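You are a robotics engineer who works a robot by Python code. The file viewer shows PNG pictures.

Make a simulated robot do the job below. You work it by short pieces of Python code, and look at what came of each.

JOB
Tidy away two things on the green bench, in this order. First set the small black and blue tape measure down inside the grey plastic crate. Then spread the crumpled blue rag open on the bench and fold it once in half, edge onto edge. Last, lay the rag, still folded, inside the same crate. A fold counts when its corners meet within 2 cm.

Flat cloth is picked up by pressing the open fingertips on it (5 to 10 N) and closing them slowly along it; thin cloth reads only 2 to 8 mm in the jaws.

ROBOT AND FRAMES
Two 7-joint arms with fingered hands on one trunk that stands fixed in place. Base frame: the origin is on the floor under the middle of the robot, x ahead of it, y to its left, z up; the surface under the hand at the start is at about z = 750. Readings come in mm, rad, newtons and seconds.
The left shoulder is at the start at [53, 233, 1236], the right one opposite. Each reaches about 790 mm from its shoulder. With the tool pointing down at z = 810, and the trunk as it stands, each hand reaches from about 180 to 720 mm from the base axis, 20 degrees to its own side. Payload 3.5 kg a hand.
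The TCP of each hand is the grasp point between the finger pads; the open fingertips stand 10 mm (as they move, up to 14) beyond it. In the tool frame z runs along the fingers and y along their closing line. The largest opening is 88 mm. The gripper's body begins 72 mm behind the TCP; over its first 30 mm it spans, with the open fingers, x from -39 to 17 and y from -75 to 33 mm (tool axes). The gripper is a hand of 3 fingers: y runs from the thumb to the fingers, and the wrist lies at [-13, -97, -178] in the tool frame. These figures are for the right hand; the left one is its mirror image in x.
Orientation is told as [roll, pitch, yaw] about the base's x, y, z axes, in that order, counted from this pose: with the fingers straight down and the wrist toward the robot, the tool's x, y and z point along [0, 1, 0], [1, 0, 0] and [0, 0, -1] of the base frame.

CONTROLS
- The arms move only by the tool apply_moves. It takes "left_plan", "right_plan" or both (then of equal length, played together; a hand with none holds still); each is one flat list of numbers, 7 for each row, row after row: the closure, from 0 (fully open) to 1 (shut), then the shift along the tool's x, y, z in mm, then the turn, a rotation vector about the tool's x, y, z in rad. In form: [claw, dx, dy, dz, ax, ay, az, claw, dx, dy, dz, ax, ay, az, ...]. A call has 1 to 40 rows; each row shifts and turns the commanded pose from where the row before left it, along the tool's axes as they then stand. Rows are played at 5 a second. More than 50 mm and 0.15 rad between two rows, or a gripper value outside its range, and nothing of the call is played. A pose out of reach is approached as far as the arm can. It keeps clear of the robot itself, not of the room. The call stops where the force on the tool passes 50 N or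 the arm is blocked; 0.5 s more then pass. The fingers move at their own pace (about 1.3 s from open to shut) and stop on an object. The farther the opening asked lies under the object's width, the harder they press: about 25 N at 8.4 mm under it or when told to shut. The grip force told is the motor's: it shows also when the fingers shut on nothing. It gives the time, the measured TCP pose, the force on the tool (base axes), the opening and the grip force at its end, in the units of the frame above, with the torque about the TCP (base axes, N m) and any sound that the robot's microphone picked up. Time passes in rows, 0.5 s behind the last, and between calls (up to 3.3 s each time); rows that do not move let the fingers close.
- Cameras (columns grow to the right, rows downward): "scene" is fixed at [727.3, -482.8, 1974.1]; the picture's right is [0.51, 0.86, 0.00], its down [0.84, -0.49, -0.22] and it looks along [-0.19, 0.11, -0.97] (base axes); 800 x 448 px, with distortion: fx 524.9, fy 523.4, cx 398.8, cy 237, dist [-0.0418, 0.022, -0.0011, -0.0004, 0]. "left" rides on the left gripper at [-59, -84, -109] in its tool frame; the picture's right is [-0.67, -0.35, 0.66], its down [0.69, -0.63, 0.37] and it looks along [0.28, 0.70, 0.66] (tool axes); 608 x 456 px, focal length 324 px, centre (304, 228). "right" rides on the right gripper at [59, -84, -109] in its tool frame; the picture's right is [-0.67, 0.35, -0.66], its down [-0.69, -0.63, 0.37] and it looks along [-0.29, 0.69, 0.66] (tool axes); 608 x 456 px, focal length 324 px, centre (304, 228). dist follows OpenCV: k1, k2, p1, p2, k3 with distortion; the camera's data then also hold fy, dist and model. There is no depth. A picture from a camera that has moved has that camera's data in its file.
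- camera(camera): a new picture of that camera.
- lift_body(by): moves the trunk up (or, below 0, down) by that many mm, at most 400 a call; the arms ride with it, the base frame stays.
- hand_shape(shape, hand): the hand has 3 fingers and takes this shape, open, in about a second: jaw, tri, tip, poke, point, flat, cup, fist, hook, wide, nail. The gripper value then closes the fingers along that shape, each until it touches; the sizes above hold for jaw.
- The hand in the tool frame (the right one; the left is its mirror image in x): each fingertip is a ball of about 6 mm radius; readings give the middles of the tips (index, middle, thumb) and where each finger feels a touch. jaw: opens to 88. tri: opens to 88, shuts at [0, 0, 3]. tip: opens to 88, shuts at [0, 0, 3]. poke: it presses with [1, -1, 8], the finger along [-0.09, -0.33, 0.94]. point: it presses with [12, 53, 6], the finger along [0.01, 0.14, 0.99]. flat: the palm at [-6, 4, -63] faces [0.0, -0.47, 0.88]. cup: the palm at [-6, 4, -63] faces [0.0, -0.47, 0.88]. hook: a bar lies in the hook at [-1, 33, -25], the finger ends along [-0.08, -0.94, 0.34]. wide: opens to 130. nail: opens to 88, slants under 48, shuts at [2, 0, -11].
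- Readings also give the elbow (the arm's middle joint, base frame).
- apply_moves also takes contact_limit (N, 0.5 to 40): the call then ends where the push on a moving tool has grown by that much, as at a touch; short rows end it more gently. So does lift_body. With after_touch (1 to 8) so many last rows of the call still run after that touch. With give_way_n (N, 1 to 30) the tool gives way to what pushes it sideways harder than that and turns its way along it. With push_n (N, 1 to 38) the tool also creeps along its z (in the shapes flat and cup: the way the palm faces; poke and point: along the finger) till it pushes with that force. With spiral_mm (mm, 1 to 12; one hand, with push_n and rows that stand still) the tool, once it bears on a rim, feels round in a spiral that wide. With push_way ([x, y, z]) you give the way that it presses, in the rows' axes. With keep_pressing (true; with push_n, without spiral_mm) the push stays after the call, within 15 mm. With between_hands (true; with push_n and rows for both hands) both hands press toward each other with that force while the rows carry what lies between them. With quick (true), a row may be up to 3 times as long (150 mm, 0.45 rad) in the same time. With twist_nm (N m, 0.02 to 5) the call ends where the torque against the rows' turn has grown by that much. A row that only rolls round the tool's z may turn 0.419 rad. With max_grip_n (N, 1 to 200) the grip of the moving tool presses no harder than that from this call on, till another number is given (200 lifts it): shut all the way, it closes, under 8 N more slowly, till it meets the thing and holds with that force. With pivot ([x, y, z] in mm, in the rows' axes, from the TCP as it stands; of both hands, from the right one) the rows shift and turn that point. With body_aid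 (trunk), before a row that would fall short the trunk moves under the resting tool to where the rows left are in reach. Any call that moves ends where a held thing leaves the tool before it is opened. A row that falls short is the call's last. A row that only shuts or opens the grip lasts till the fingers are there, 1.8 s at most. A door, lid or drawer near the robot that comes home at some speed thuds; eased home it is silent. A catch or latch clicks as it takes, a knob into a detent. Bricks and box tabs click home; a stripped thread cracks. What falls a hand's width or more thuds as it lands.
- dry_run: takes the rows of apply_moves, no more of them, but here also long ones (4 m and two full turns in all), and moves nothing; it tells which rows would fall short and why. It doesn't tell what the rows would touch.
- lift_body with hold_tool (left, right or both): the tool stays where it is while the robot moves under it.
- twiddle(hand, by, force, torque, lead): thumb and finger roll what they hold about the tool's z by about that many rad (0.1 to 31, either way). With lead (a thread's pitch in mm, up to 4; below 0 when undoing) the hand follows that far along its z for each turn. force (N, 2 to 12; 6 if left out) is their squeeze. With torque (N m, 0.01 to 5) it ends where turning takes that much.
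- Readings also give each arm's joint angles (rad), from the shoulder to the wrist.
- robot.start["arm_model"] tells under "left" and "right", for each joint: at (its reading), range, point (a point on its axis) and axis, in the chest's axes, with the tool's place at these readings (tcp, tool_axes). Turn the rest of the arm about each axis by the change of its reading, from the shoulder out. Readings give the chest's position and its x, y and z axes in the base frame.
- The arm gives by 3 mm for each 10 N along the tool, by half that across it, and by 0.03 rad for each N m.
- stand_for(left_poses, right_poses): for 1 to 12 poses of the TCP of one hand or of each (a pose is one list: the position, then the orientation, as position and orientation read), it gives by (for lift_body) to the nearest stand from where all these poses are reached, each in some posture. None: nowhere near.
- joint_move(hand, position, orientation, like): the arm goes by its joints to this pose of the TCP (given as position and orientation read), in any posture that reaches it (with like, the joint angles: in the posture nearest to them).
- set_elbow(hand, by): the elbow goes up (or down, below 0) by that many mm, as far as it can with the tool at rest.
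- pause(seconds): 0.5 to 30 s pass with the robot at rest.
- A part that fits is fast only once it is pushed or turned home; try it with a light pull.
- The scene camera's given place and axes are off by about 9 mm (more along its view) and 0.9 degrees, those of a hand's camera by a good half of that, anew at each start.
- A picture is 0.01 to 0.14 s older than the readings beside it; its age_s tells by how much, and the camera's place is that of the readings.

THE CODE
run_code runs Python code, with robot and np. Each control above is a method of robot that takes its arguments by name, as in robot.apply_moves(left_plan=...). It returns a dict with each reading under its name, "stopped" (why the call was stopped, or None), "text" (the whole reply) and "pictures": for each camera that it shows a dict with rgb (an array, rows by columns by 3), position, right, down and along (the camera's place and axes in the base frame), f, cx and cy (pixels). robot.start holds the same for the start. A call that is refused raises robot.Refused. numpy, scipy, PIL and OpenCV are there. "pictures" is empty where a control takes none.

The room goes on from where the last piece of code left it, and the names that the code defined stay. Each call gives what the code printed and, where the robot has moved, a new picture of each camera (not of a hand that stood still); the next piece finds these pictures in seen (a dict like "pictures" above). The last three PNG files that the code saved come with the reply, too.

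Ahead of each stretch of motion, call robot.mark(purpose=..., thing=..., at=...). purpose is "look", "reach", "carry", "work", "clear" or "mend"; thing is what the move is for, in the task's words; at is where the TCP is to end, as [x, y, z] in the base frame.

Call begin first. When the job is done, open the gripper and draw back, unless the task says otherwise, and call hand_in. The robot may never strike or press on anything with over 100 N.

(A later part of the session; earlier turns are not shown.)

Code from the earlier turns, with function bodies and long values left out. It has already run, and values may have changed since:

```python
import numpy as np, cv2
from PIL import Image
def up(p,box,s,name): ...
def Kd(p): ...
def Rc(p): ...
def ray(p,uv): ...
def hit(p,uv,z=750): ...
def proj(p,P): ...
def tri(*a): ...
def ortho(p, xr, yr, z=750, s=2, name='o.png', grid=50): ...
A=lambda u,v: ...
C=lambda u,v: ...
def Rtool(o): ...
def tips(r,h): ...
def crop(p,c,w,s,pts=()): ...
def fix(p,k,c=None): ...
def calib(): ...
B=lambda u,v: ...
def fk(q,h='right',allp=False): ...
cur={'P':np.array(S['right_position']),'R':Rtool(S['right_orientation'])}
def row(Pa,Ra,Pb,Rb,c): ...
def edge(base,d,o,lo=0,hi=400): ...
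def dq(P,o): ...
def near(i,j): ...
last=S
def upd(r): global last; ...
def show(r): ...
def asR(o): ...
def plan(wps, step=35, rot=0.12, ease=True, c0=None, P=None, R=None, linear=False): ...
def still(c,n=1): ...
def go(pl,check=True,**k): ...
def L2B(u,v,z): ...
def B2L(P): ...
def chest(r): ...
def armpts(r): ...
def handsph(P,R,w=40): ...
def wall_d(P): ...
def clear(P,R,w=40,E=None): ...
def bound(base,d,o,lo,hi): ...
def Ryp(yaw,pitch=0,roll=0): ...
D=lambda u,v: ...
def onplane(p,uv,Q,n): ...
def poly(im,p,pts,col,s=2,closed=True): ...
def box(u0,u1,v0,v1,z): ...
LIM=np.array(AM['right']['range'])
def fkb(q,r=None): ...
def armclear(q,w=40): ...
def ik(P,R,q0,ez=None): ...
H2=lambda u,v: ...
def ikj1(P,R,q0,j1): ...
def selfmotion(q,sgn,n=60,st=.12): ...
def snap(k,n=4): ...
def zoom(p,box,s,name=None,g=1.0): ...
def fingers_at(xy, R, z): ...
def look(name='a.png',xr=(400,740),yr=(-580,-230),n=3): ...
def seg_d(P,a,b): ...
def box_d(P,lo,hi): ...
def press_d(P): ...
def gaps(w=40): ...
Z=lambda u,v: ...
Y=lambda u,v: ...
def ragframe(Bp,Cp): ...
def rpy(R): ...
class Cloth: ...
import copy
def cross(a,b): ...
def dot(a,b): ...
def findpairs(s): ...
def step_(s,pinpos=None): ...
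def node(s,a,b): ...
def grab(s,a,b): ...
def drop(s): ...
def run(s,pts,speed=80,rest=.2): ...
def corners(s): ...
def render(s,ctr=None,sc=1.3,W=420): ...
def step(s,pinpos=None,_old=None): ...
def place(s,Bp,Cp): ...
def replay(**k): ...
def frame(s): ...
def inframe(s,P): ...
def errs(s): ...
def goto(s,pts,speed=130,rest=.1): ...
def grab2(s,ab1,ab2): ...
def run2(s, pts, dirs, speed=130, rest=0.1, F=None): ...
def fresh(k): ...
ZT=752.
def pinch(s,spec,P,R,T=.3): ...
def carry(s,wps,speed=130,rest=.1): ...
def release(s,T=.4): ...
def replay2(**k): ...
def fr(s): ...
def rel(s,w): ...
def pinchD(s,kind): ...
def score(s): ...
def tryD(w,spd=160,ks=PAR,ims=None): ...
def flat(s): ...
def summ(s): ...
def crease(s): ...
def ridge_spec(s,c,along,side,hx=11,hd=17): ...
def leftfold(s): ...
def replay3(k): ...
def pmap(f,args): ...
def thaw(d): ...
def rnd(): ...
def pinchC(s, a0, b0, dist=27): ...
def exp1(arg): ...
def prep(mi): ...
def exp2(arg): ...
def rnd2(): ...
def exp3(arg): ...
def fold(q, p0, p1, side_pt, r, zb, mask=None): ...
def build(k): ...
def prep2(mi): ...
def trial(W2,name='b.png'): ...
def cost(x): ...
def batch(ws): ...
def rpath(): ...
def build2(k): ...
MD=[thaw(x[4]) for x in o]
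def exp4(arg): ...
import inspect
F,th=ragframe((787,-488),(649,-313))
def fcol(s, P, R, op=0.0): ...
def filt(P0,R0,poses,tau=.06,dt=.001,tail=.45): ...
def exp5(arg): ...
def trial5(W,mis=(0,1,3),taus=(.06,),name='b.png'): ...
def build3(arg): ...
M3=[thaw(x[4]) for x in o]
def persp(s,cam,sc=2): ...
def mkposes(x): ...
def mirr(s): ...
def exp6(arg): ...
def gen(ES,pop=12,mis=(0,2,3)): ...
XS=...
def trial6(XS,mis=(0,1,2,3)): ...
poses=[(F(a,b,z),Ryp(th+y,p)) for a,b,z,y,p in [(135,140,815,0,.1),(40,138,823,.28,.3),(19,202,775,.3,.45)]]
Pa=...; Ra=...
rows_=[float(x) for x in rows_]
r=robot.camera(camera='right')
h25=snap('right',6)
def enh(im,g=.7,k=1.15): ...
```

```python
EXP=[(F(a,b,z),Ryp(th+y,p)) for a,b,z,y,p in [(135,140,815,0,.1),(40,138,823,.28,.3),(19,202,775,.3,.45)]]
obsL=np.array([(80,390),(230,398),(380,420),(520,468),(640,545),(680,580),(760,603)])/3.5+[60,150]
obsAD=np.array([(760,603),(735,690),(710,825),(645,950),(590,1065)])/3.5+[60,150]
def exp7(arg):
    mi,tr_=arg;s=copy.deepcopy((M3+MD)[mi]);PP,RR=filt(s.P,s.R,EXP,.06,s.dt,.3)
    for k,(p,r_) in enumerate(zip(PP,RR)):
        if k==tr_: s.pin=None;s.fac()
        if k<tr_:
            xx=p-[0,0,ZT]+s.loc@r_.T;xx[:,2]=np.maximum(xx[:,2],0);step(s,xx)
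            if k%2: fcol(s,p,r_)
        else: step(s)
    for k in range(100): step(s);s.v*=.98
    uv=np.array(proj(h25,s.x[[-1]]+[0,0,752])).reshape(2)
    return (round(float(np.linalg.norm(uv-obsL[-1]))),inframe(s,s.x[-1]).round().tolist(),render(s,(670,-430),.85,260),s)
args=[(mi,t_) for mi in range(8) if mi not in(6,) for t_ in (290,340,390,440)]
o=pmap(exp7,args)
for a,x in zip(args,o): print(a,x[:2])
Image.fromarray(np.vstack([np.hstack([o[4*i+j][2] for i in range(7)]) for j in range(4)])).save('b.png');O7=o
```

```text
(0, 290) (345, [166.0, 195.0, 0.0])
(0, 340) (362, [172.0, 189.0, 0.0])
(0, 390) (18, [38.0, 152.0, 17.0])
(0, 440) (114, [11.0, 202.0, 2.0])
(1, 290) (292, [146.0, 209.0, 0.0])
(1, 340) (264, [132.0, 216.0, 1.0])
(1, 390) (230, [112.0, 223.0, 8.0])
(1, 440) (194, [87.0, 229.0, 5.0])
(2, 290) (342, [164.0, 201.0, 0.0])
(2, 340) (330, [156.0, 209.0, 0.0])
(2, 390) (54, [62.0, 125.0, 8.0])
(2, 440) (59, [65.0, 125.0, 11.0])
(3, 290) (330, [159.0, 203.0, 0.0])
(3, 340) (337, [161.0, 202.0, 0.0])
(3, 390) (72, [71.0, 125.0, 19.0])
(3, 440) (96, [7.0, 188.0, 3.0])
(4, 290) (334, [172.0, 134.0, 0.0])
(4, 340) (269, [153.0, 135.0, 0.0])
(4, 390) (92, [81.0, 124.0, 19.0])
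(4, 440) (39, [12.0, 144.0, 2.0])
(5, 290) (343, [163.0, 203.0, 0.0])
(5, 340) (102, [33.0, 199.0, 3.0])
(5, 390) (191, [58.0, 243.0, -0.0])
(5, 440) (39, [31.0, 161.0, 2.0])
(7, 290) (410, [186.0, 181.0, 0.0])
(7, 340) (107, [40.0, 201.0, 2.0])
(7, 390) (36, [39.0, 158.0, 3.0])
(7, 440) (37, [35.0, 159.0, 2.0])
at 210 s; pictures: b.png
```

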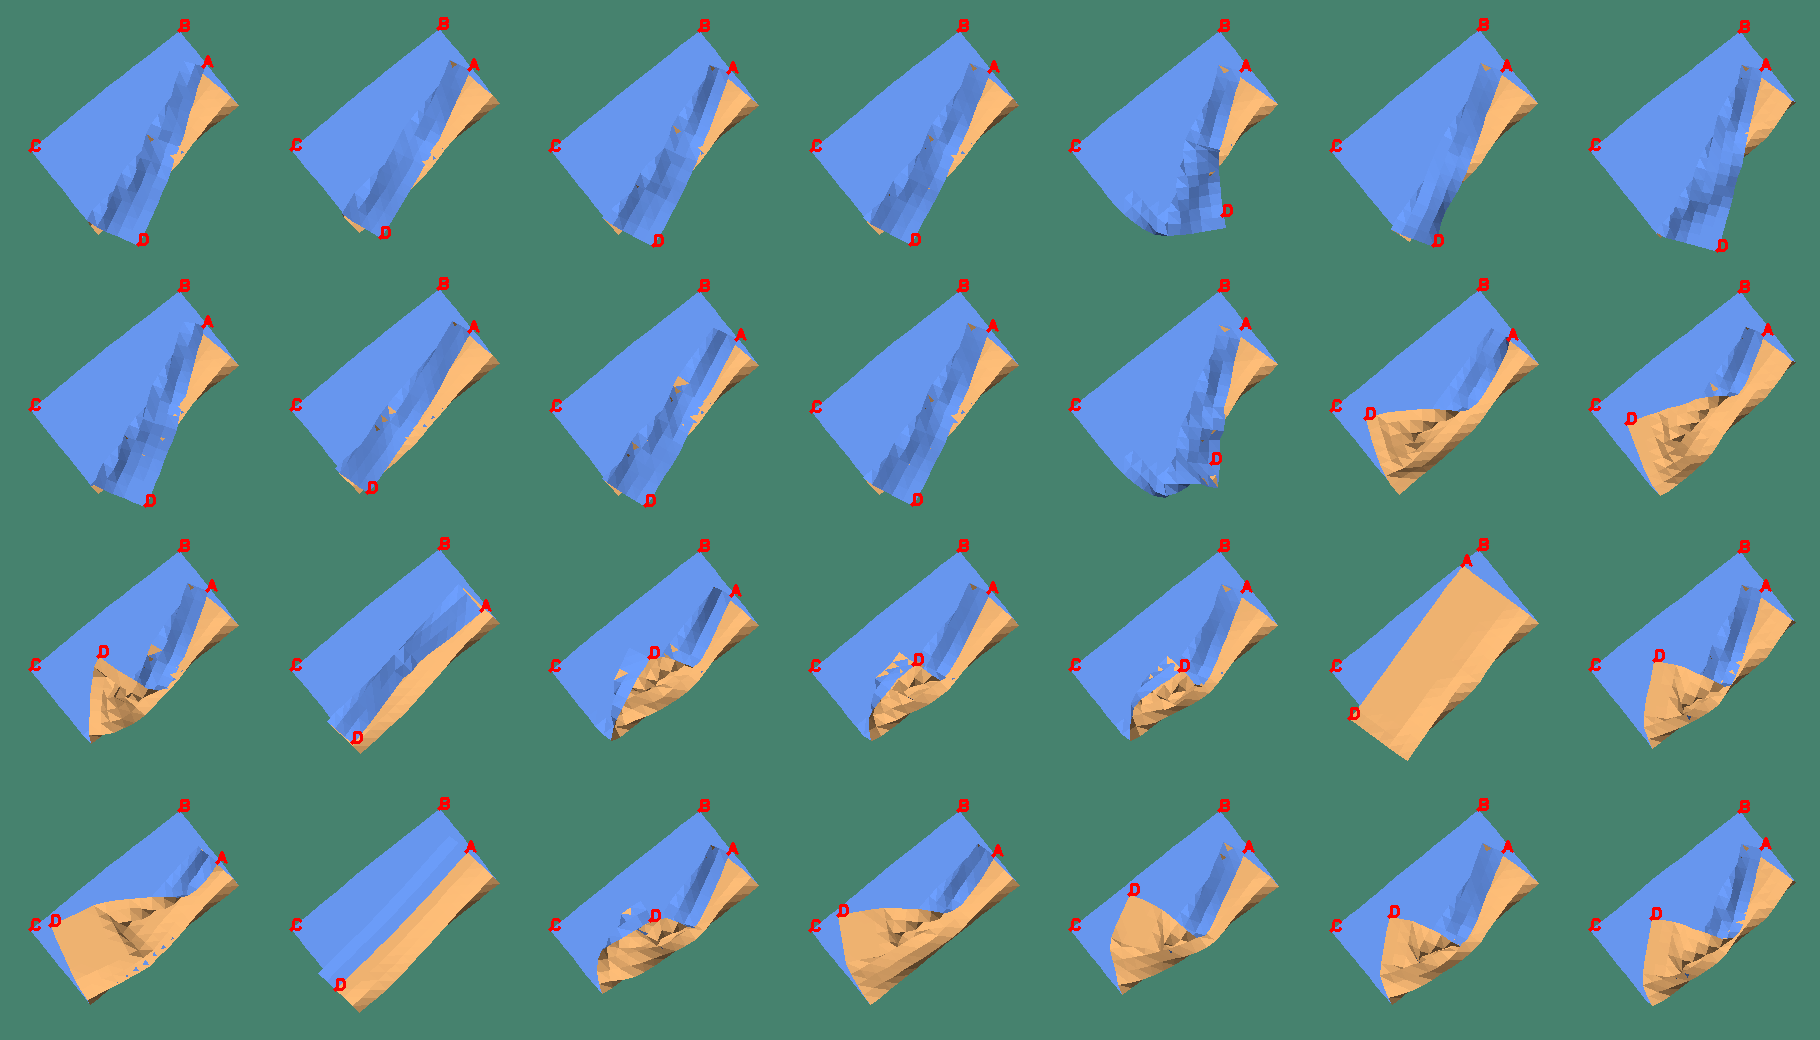

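```python
idx={a:i for i,a in enumerate(args)}
def settle(arg):
    d,k=arg;s=thaw(d);s.pin=([s.N**2-1],);s.fac();x0=s.x[-1].copy();x1=F(41,140,7)
    for t in np.linspace(0,1,300): step(s,(x0+(x1-x0)*t)[None])
    for t in range(150): step(s,x1[None]);s.v*=.98
    release(s,.3);return (inframe(s,s.x[-1]).round().tolist(),s)
o=pmap(settle,[(O7[idx[k]][3],0) for k in [(0,390),(7,390),(5,440),(4,440)]]);print([x[0] for x in o]);M4=[thaw(x[1]) for x in o]
def persp(s,cam,sc=2,box=(280,912,100,900),top=True):
    im=np.array(Image.fromarray(enh(cam['rgb'])).resize((608*sc,456*sc)))
    uv=np.array(proj(cam,s.x+[0,0,752])).reshape(-1,2)*sc
    for a,b in s.E[:2*s.N*(s.N-1)]:
        if s.uv[a,0]>95: cv2.line(im,tuple(uv[a].round().astype(int).tolist()),tuple(uv[b].round().astype(int).tolist()),(255,255,0),1)
    return im[box[0]:box[1],box[2]:box[3]]
Image.fromarray(np.vstack([np.hstack([persp(s,h25) for s in M4[:2]]),np.hstack([persp(s,h25) for s in M4[2:]])])).save('a.png')
for s in M4:
    X=s.x.reshape(s.N,s.N,3);print('left edge z',X[s.N//2-1:,-1,2].round().tolist(),'AD edge z',X[-1,::-1,2].round().tolist())
```

```text
[[43.0, 142.0, 2.0], [41.0, 140.0, 2.0], [37.0, 147.0, 3.0], [29.0, 141.0, 3.0]]
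left edge z [0.0, 7.0, 10.0, 7.0, 4.0, 2.0, 2.0, 3.0, 8.0, 2.0] AD edge z [2.0, 7.0, 13.0, 21.0, 29.0, 33.0, 26.0, 17.0, 11.0, 9.0, 6.0, 6.0, 5.0, 5.0, 5.0, 5.0, 3.0]
left edge z [2.0, 14.0, 9.0, 7.0, 3.0, 3.0, 2.0, 2.0, 2.0, 2.0] AD edge z [2.0, 4.0, 7.0, 13.0, 18.0, 24.0, 28.0, 22.0, 17.0, 14.0, 10.0, 6.0, 5.0, 5.0, 5.0, 5.0, 5.0, 3.0]
left edge z [0.0, 5.0, 9.0, 6.0, 5.0, 2.0, 2.0, 3.0, 2.0, 3.0] AD edge z [3.0, 3.0, 10.0, 21.0, 32.0, 33.0, 27.0, 17.0, 11.0, 7.0, 7.0, 7.0, 5.0, 5.0, 5.0, 5.0, 4.0]
left edge z [1.0, 15.0, 12.0, 11.0, 10.0, 5.0, 3.0, 3.0, 2.0, 3.0] AD edge z [3.0, 2.0, 2.0, 6.0, 18.0, 30.0, 31.0, 24.0, 13.0, 7.0, 6.0, 6.0, 5.0, 5.0, 5.0, 5.0, 5.0]
at 210 s; pictures: a.png
```

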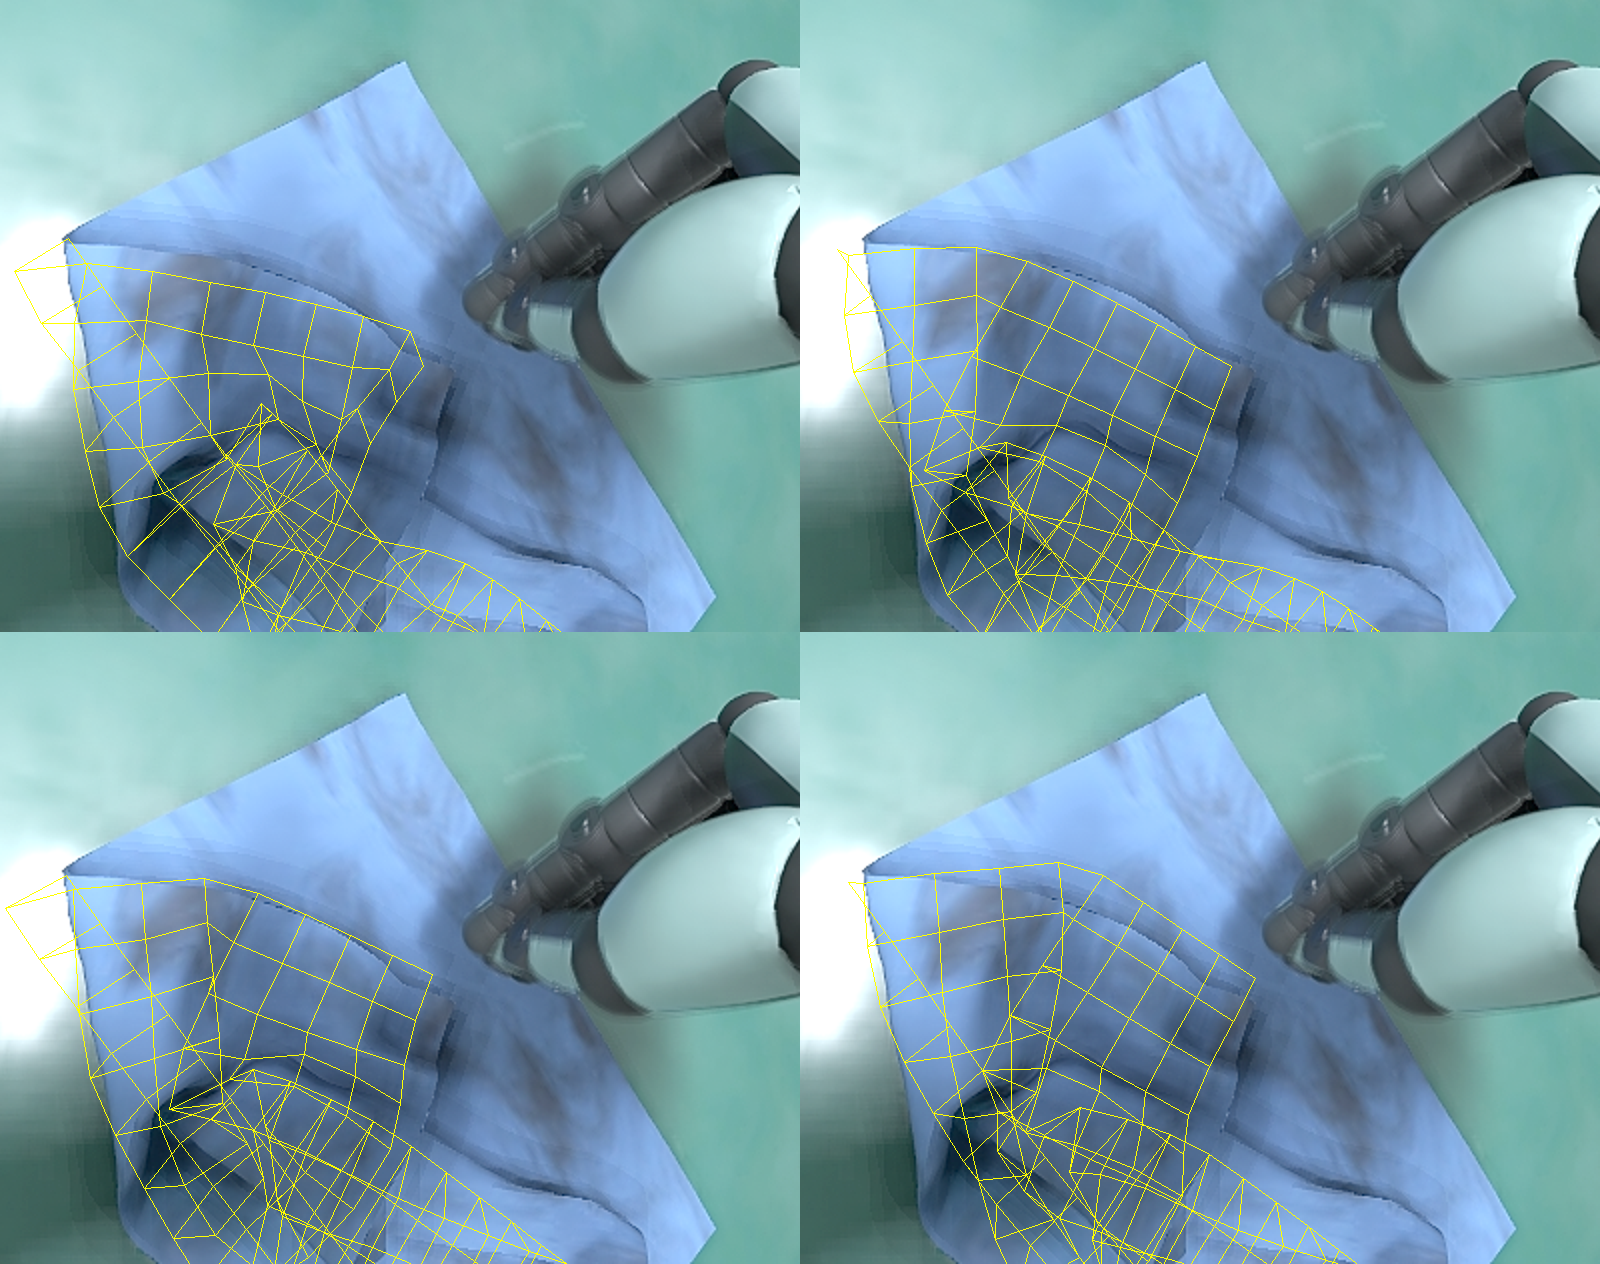

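```python
def exp8(arg):
    mi,mat,lift,over,anchor=arg;s=copy.deepcopy(M4[mi]);i=node(s,*mat);ids=[i]+([node(s,*anchor)] if anchor else []);s.pin=(ids,);s.fac()
    x0=s.x[ids].copy();q0=inframe(s,x0[0]);Fm,_=fr(s);q1=np.array([224-s.uv[i,0]-over[0],s.uv[i,1]+over[1],4.]);q0[2]=x0[0,2]
    n=900
    for t in np.linspace(0,1,n):
        u=t-np.sin(2*np.pi*t)/(2*np.pi);q=q0+(q1-q0)*u;q[2]+=lift*np.sin(np.pi*t**.8);p=x0.copy();p[0]=Fm(*q);step(s,p)
    for k in range(60): step(s,p)
    release(s,.4);return (summ(s),round(mirr(s)),render(s,(690,-430),.85,260))
def trial8(C):
    o=pmap(exp8,[(mi,)+c for c in C for mi in range(4)])
    for i in range(len(C)): print(C[i],[x[:2] for x in o[4*i:4*i+4]])
    r_=[np.hstack([x[2][:,10:250] for x in o[4*i:4*i+4]]) for i in range(len(C))]
    if len(r_)%2: r_.append(r_[0]*0)
    h=len(r_)//2;Image.fromarray(np.hstack([np.vstack(r_[:h]),np.vstack(r_[h:])])).save('b.png')
trial8([((210,210),0,(4,3),(42,98)),((210,210),0,(4,3),None),((210,210),35,(4,3),None),((210,196),35,(4,3),None),((224,182),35,(4,3),None),((224,168),35,(4,3),None),((224,154),35,(4,3),None),((224,140),35,(4,3),None),((196,168),35,(4,3),None),((182,224),35,(4,3),None)])
```

```text
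((210, 210), 0, (4, 3), (42, 98)) [(([23, 4], [0, 1], 4), 5), (([68, 17], [13, 1], 15), 21), (([61, 18], [0, 1], 10), 12), (([22, 5], [0, 2], 3), 4)]
((210, 210), 0, (4, 3), None) [(([23, 4], [0, 1], 4), 5), (([39, 5], [13, 2], 11), 16), (([71, 18], [0, -1], 13), 17), (([16, 5], [0, 2], 3), 3)]
((210, 210), 35, (4, 3), None) [(([4, 3], [0, 3], 2), 4), (([42, 6], [-3, 0], 8), 7), (([-1, 4], [2, 4], 3), 4), (([28, 6], [1, 2], 5), 5)]
((210, 196), 35, (4, 3), None) [(([0, 3], [2, -12], 2), 3), (([29, 11], [4, -16], 11), 16), (([0, 4], [1, 4], 3), 4), (([41, 7], [8, -20], 7), 7)]
((224, 182), 35, (4, 3), None) [(([0, 4], [13, -43], 5), 5), (([12, 8], [22, -71], 15), 22), (([2, 16], [10, -42], 13), 22), (([0, 11], [-10, -20], 6), 7)]
((224, 168), 35, (4, 3), None) [(([0, 3], [1, 3], 2), 3), (([28, 11], [26, -78], 16), 23), (([2, 24], [21, -62], 19), 31), (([3, 14], [3, -85], 18), 24)]
((224, 154), 35, (4, 3), None) [(([61, 16], [0, -1], 9), 10), (([4, 5], [47, -87], 14), 14), (([0, 5], [33, -77], 15), 16), (([0, 9], [12, -106], 20), 22)]
((224, 140), 35, (4, 3), None) [(([68, 23], [0, 0], 11), 11), (([-1, 3], [29, -61], 9), 7), (([-1, 5], [7, 5], 3), 5), (([0, 6], [18, -81], 18), 23)]
((196, 168), 35, (4, 3), None) [(([28, 4], [44, -30], 11), 13), (([53, 12], [29, -89], 21), 32), (([1, 19], [19, -81], 19), 29), (([22, 12], [11, -44], 12), 18)]
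((182, 224), 35, (4, 3), None) [(([60, 7], [6, -7], 17), 26), (([55, 8], [35, -23], 17), 26), (([84, 10], [8, -13], 21), 33), (([76, 10], [5, -12], 20), 30)]
at 210 s; pictures: b.png
```

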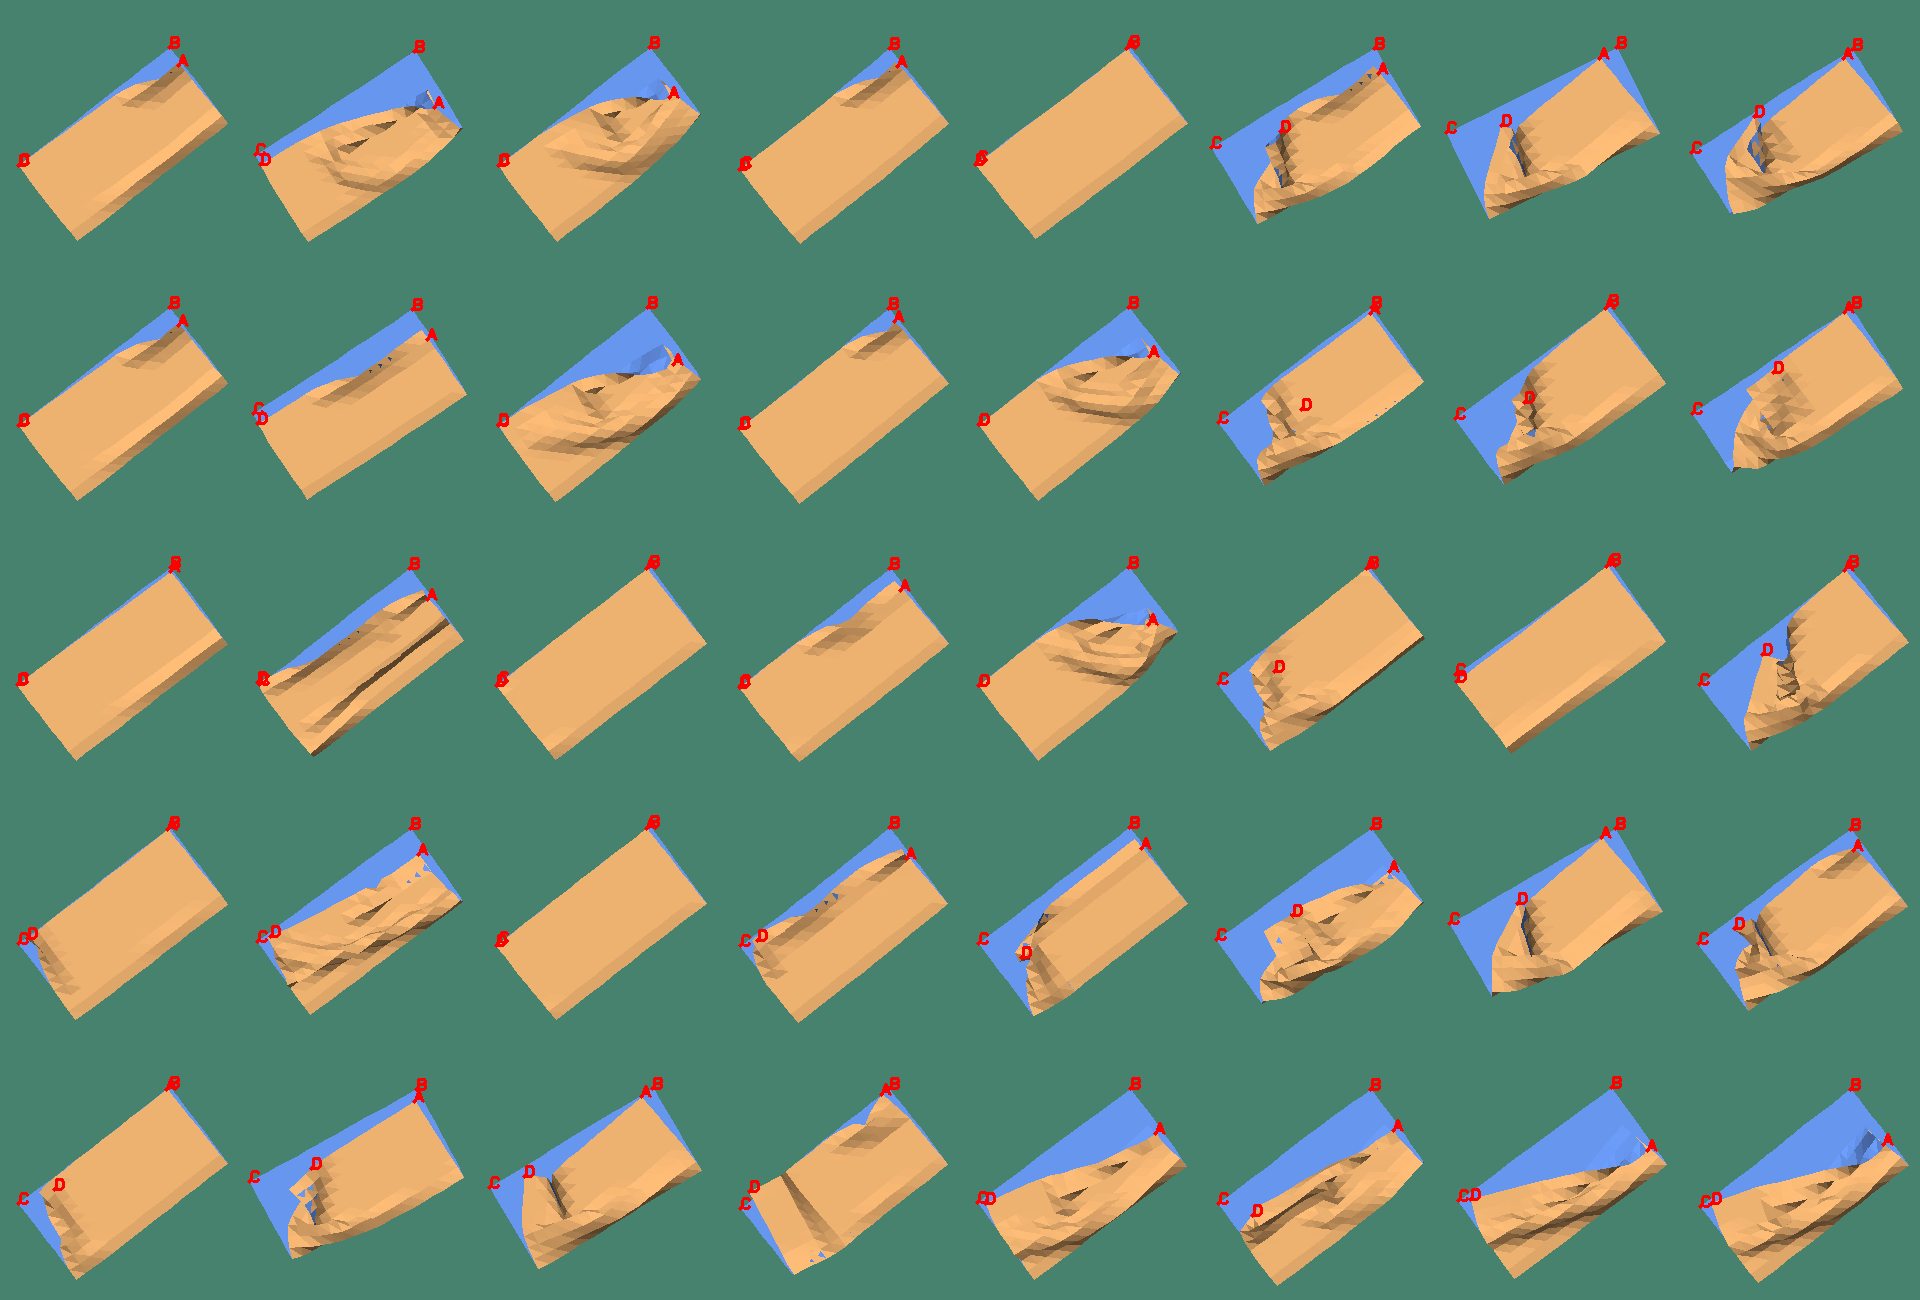

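```python
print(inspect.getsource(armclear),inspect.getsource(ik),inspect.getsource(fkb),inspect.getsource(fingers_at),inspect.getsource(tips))
print(last['text'])
for y in (-.9,-1.1,-1.3):
    pl=plan([((668,-418,803),Ryp(y,0),.6)],rot=.14,c0=1.)
    d=robot.dry_run(right_plan=pl);print(y,len(pl)//7,d['text'][:400],gaps(35))
```

```text
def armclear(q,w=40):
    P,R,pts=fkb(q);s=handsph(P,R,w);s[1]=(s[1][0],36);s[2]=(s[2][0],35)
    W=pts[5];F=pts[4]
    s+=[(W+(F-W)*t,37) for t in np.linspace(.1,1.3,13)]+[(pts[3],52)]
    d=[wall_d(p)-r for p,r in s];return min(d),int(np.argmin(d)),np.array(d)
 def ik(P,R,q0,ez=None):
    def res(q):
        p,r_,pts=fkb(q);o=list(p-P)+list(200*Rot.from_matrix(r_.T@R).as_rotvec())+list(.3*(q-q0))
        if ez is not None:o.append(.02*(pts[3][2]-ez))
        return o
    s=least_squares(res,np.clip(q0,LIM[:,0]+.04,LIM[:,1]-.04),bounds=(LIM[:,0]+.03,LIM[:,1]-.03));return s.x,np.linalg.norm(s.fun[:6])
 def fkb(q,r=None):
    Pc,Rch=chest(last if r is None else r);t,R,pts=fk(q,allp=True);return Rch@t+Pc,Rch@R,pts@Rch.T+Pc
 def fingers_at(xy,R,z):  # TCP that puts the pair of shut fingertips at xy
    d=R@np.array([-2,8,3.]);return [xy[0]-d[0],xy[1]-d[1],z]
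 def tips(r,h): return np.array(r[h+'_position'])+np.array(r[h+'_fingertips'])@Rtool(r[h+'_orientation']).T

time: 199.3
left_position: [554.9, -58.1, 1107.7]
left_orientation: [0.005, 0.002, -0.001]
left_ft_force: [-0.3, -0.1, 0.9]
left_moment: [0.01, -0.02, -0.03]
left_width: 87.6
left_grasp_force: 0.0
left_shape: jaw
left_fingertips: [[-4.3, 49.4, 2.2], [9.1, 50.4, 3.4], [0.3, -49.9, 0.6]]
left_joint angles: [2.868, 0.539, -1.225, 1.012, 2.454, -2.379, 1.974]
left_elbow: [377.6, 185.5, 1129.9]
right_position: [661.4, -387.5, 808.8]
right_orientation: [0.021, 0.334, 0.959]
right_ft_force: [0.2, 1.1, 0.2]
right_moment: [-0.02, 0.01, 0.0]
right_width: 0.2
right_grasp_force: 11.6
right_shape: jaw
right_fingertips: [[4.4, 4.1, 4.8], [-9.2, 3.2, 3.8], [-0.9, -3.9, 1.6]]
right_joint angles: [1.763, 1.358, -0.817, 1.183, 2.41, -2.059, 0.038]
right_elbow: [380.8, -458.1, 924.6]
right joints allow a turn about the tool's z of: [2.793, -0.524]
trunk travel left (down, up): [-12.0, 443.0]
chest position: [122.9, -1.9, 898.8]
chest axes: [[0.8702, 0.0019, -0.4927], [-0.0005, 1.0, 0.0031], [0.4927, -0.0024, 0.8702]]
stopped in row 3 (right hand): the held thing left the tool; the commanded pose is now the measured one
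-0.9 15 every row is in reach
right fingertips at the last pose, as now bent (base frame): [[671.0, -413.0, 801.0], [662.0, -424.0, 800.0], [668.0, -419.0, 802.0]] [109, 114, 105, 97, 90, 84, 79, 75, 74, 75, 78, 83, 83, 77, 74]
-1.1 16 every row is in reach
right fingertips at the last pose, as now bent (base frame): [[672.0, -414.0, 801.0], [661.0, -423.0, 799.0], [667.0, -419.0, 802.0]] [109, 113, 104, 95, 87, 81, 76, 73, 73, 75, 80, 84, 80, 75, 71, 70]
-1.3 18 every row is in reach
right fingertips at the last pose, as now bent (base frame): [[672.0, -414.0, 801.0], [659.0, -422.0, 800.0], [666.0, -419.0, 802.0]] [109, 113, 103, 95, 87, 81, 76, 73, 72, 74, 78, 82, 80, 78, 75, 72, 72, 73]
at 213 s; pictures: scene
```

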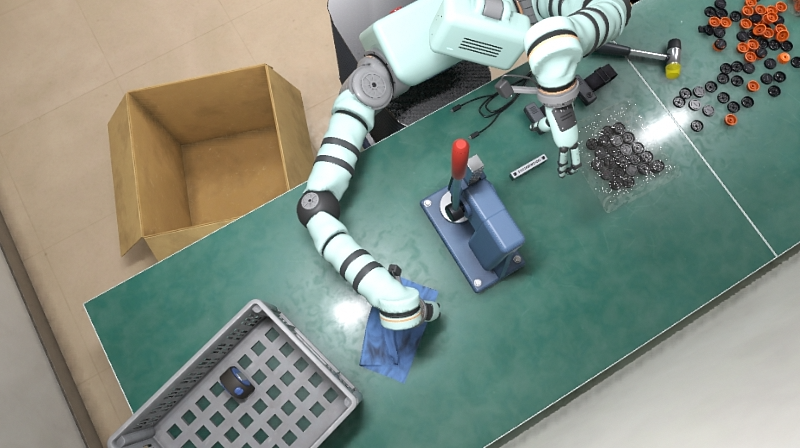

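```python
def armpath(poses,q=None,w=40):
    q=np.array(last['right_joint angles']) if q is None else q;out=[]
    for P,R in poses:
        q,e=ik(P,R,q);_,_,pts=fkb(q);W_,E_=pts[5],pts[3]
        seg=[E_+(W_-E_)*t for t in np.linspace(0,1,12)];up_=[pts[1]+(E_-pts[1])*t for t in np.linspace(0,1,8)]
        out.append((round(e,1),round(min(press_d(p) for p in seg+up_)-45),round(min(wall_d(p) for p in seg+up_)-45),E_.round().astype(int).tolist()))
    return out,q
pl=plan([((668,-418,803),Ryp(-1.2,0),.6),((668,-418,765),Ryp(-1.2,0),.6),((664,-380,758),Ryp(-1.35,0),.6)],rot=.14,c0=1.)
o,q=armpath(plan.poses);print(o,q.round(2),LIM.round(2).tolist());print(gaps(100))
```

```text
[(np.float64(0.0), 147, 150, [381, -462, 919]), (np.float64(0.0), 149, 150, [372, -469, 920]), (np.float64(0.0), 149, 151, [364, -475, 922]), (np.float64(0.0), 147, 152, [357, -480, 924]), (np.float64(0.0), 143, 152, [350, -484, 927]), (np.float64(0.0), 138, 153, [345, -487, 929]), (np.float64(0.0), 132, 155, [341, -489, 932]), (np.float64(0.0), 125, 157, [339, -490, 934]), (np.float64(0.0), 117, 159, [338, -490, 935]), (np.float64(0.0), 109, 161, [339, -489, 937]), (np.float64(0.0), 100, 163, [341, -488, 938]), (np.float64(0.0), 92, 165, [345, -485, 939]), (np.float64(0.0), 85, 166, [349, -482, 940]), (np.float64(0.0), 79, 168, [355, -478, 941]), (np.float64(0.0), 73, 170, [361, -474, 942]), (np.float64(0.0), 69, 171, [368, -468, 945]), (np.float64(0.0), 65, 169, [369, -469, 936]), (np.float64(0.0), 54, 171, [380, -461, 932]), (np.float64(0.0), 37, 177, [392, -449, 937])] [ 1.9  1.4 -1.3  1.6  2.  -2.3  2.8] [[-1.15, 2.97], [-0.4, 2.57], [-2.57, 2.57], [0.03, 2.51], [-2.86, 2.86], [-2.86, 2.86], [-3.0, 3.0]]
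[84, 95, 106, 100, 93, 87, 82, 80, 79, 81, 85, 88, 86, 80, 75, 71, 67, 58, 44]
at 213 s; pictures: none, as the robot has not moved
```

```python
robot.mark(purpose='mend',thing='blue rag',at=[670,-421,800])
r=robot.hand_shape(shape='wide',hand='right');upd(r);print(r['right_fingertips'],r['right_width'],r['right_position'])
pl=plan([((670,-421,800),Ryp(-1.2,0),.76)],rot=.145,c0=0.)
r=go(pl);print(r['right_fingertips'],r['right_joint angles'])
h26=snap('right',5);s26=snap('scene',4)
Image.fromarray(enh(h26['rgb'])).resize((1520,1140),Image.BICUBIC).save('b.png');ortho(s26,(520,820),(-580,-280),z=753,s=3,name='a.png')
```

```text
[[6.1, 67.7, -9.7], [-9.8, 68.7, -9.2], [-1.6, -65.9, -8.9]] 124.5 [661.9, -386.9, 809.6]
t 218.5 stopped None P [669.5, -420.9, 799.6] o [0.008, 0.001, -1.2] F [0.2, -1.0, -0.2] w 33.0 g 0.9 elbow [365.1, -468.2, 944.3]
   right joints allow a turn about the tool's z of: [0.524, -2.793]
[[5.4, 22.0, 5.3], [-9.6, 22.1, 4.6], [0.2, -23.3, 3.1]] [1.901, 1.452, -1.164, 1.578, 1.881, -2.239, 2.485]
at 219 s; pictures: scene, right, b.png, a.png
```

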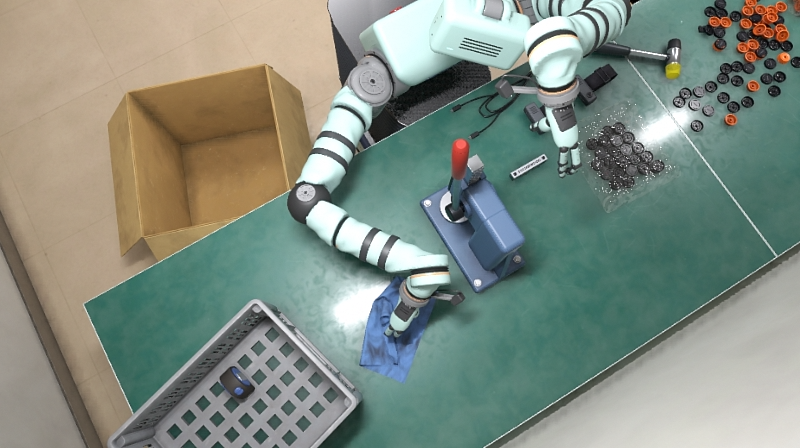

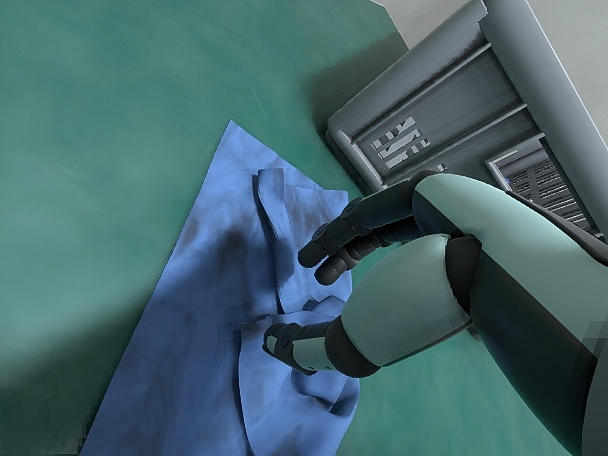

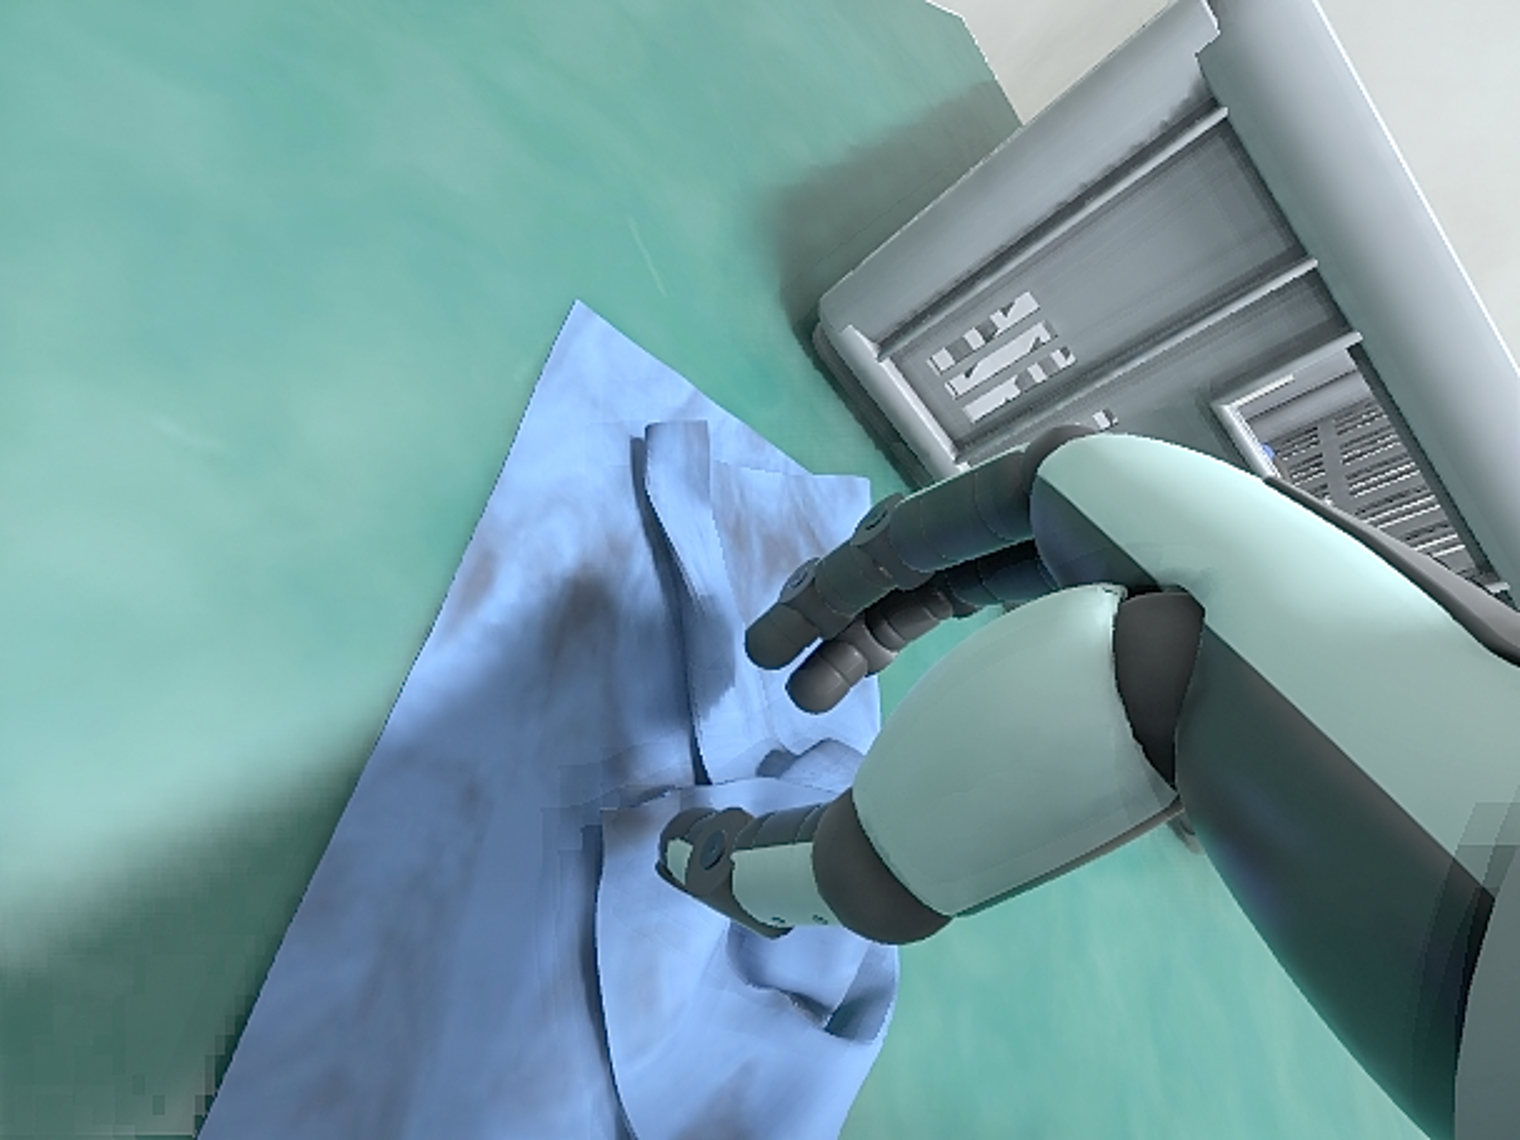

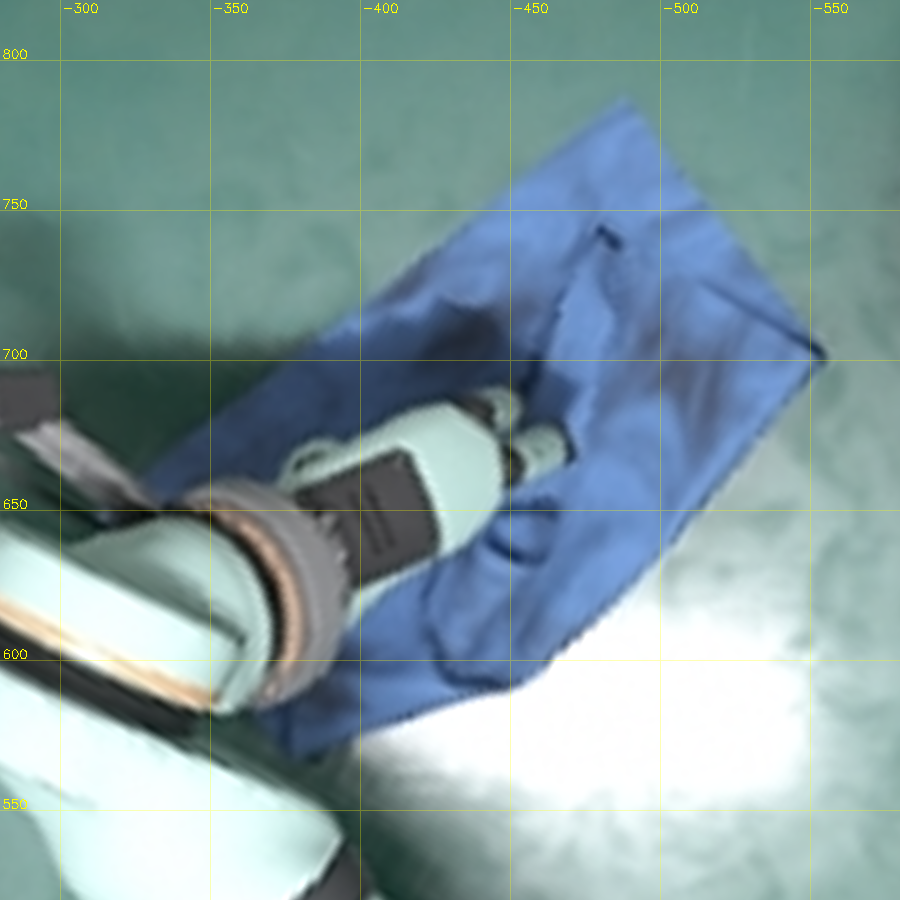

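```python
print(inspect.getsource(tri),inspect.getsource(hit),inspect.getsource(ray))
im=enh(h26['rgb'][290:456,200:380],.6,1.1);Image.fromarray(im).resize((180*7,166*7),Image.BICUBIC).save('a.png')
im=enh(h26['rgb'][110:300,200:380],.7,1.05);Image.fromarray(im).resize((180*6,190*6),Image.BICUBIC).save('b.png')
print(h25['position'],h26['position'])
```

```text
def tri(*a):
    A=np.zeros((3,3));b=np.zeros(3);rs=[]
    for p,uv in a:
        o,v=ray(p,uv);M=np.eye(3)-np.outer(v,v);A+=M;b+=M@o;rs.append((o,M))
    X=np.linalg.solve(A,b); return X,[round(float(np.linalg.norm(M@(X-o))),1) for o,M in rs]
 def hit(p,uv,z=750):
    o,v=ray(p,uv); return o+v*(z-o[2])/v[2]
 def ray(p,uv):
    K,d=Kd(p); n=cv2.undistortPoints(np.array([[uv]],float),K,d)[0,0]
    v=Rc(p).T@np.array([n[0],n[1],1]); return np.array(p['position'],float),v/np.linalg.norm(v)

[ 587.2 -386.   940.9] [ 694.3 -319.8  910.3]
at 219 s; pictures: a.png, b.png
```

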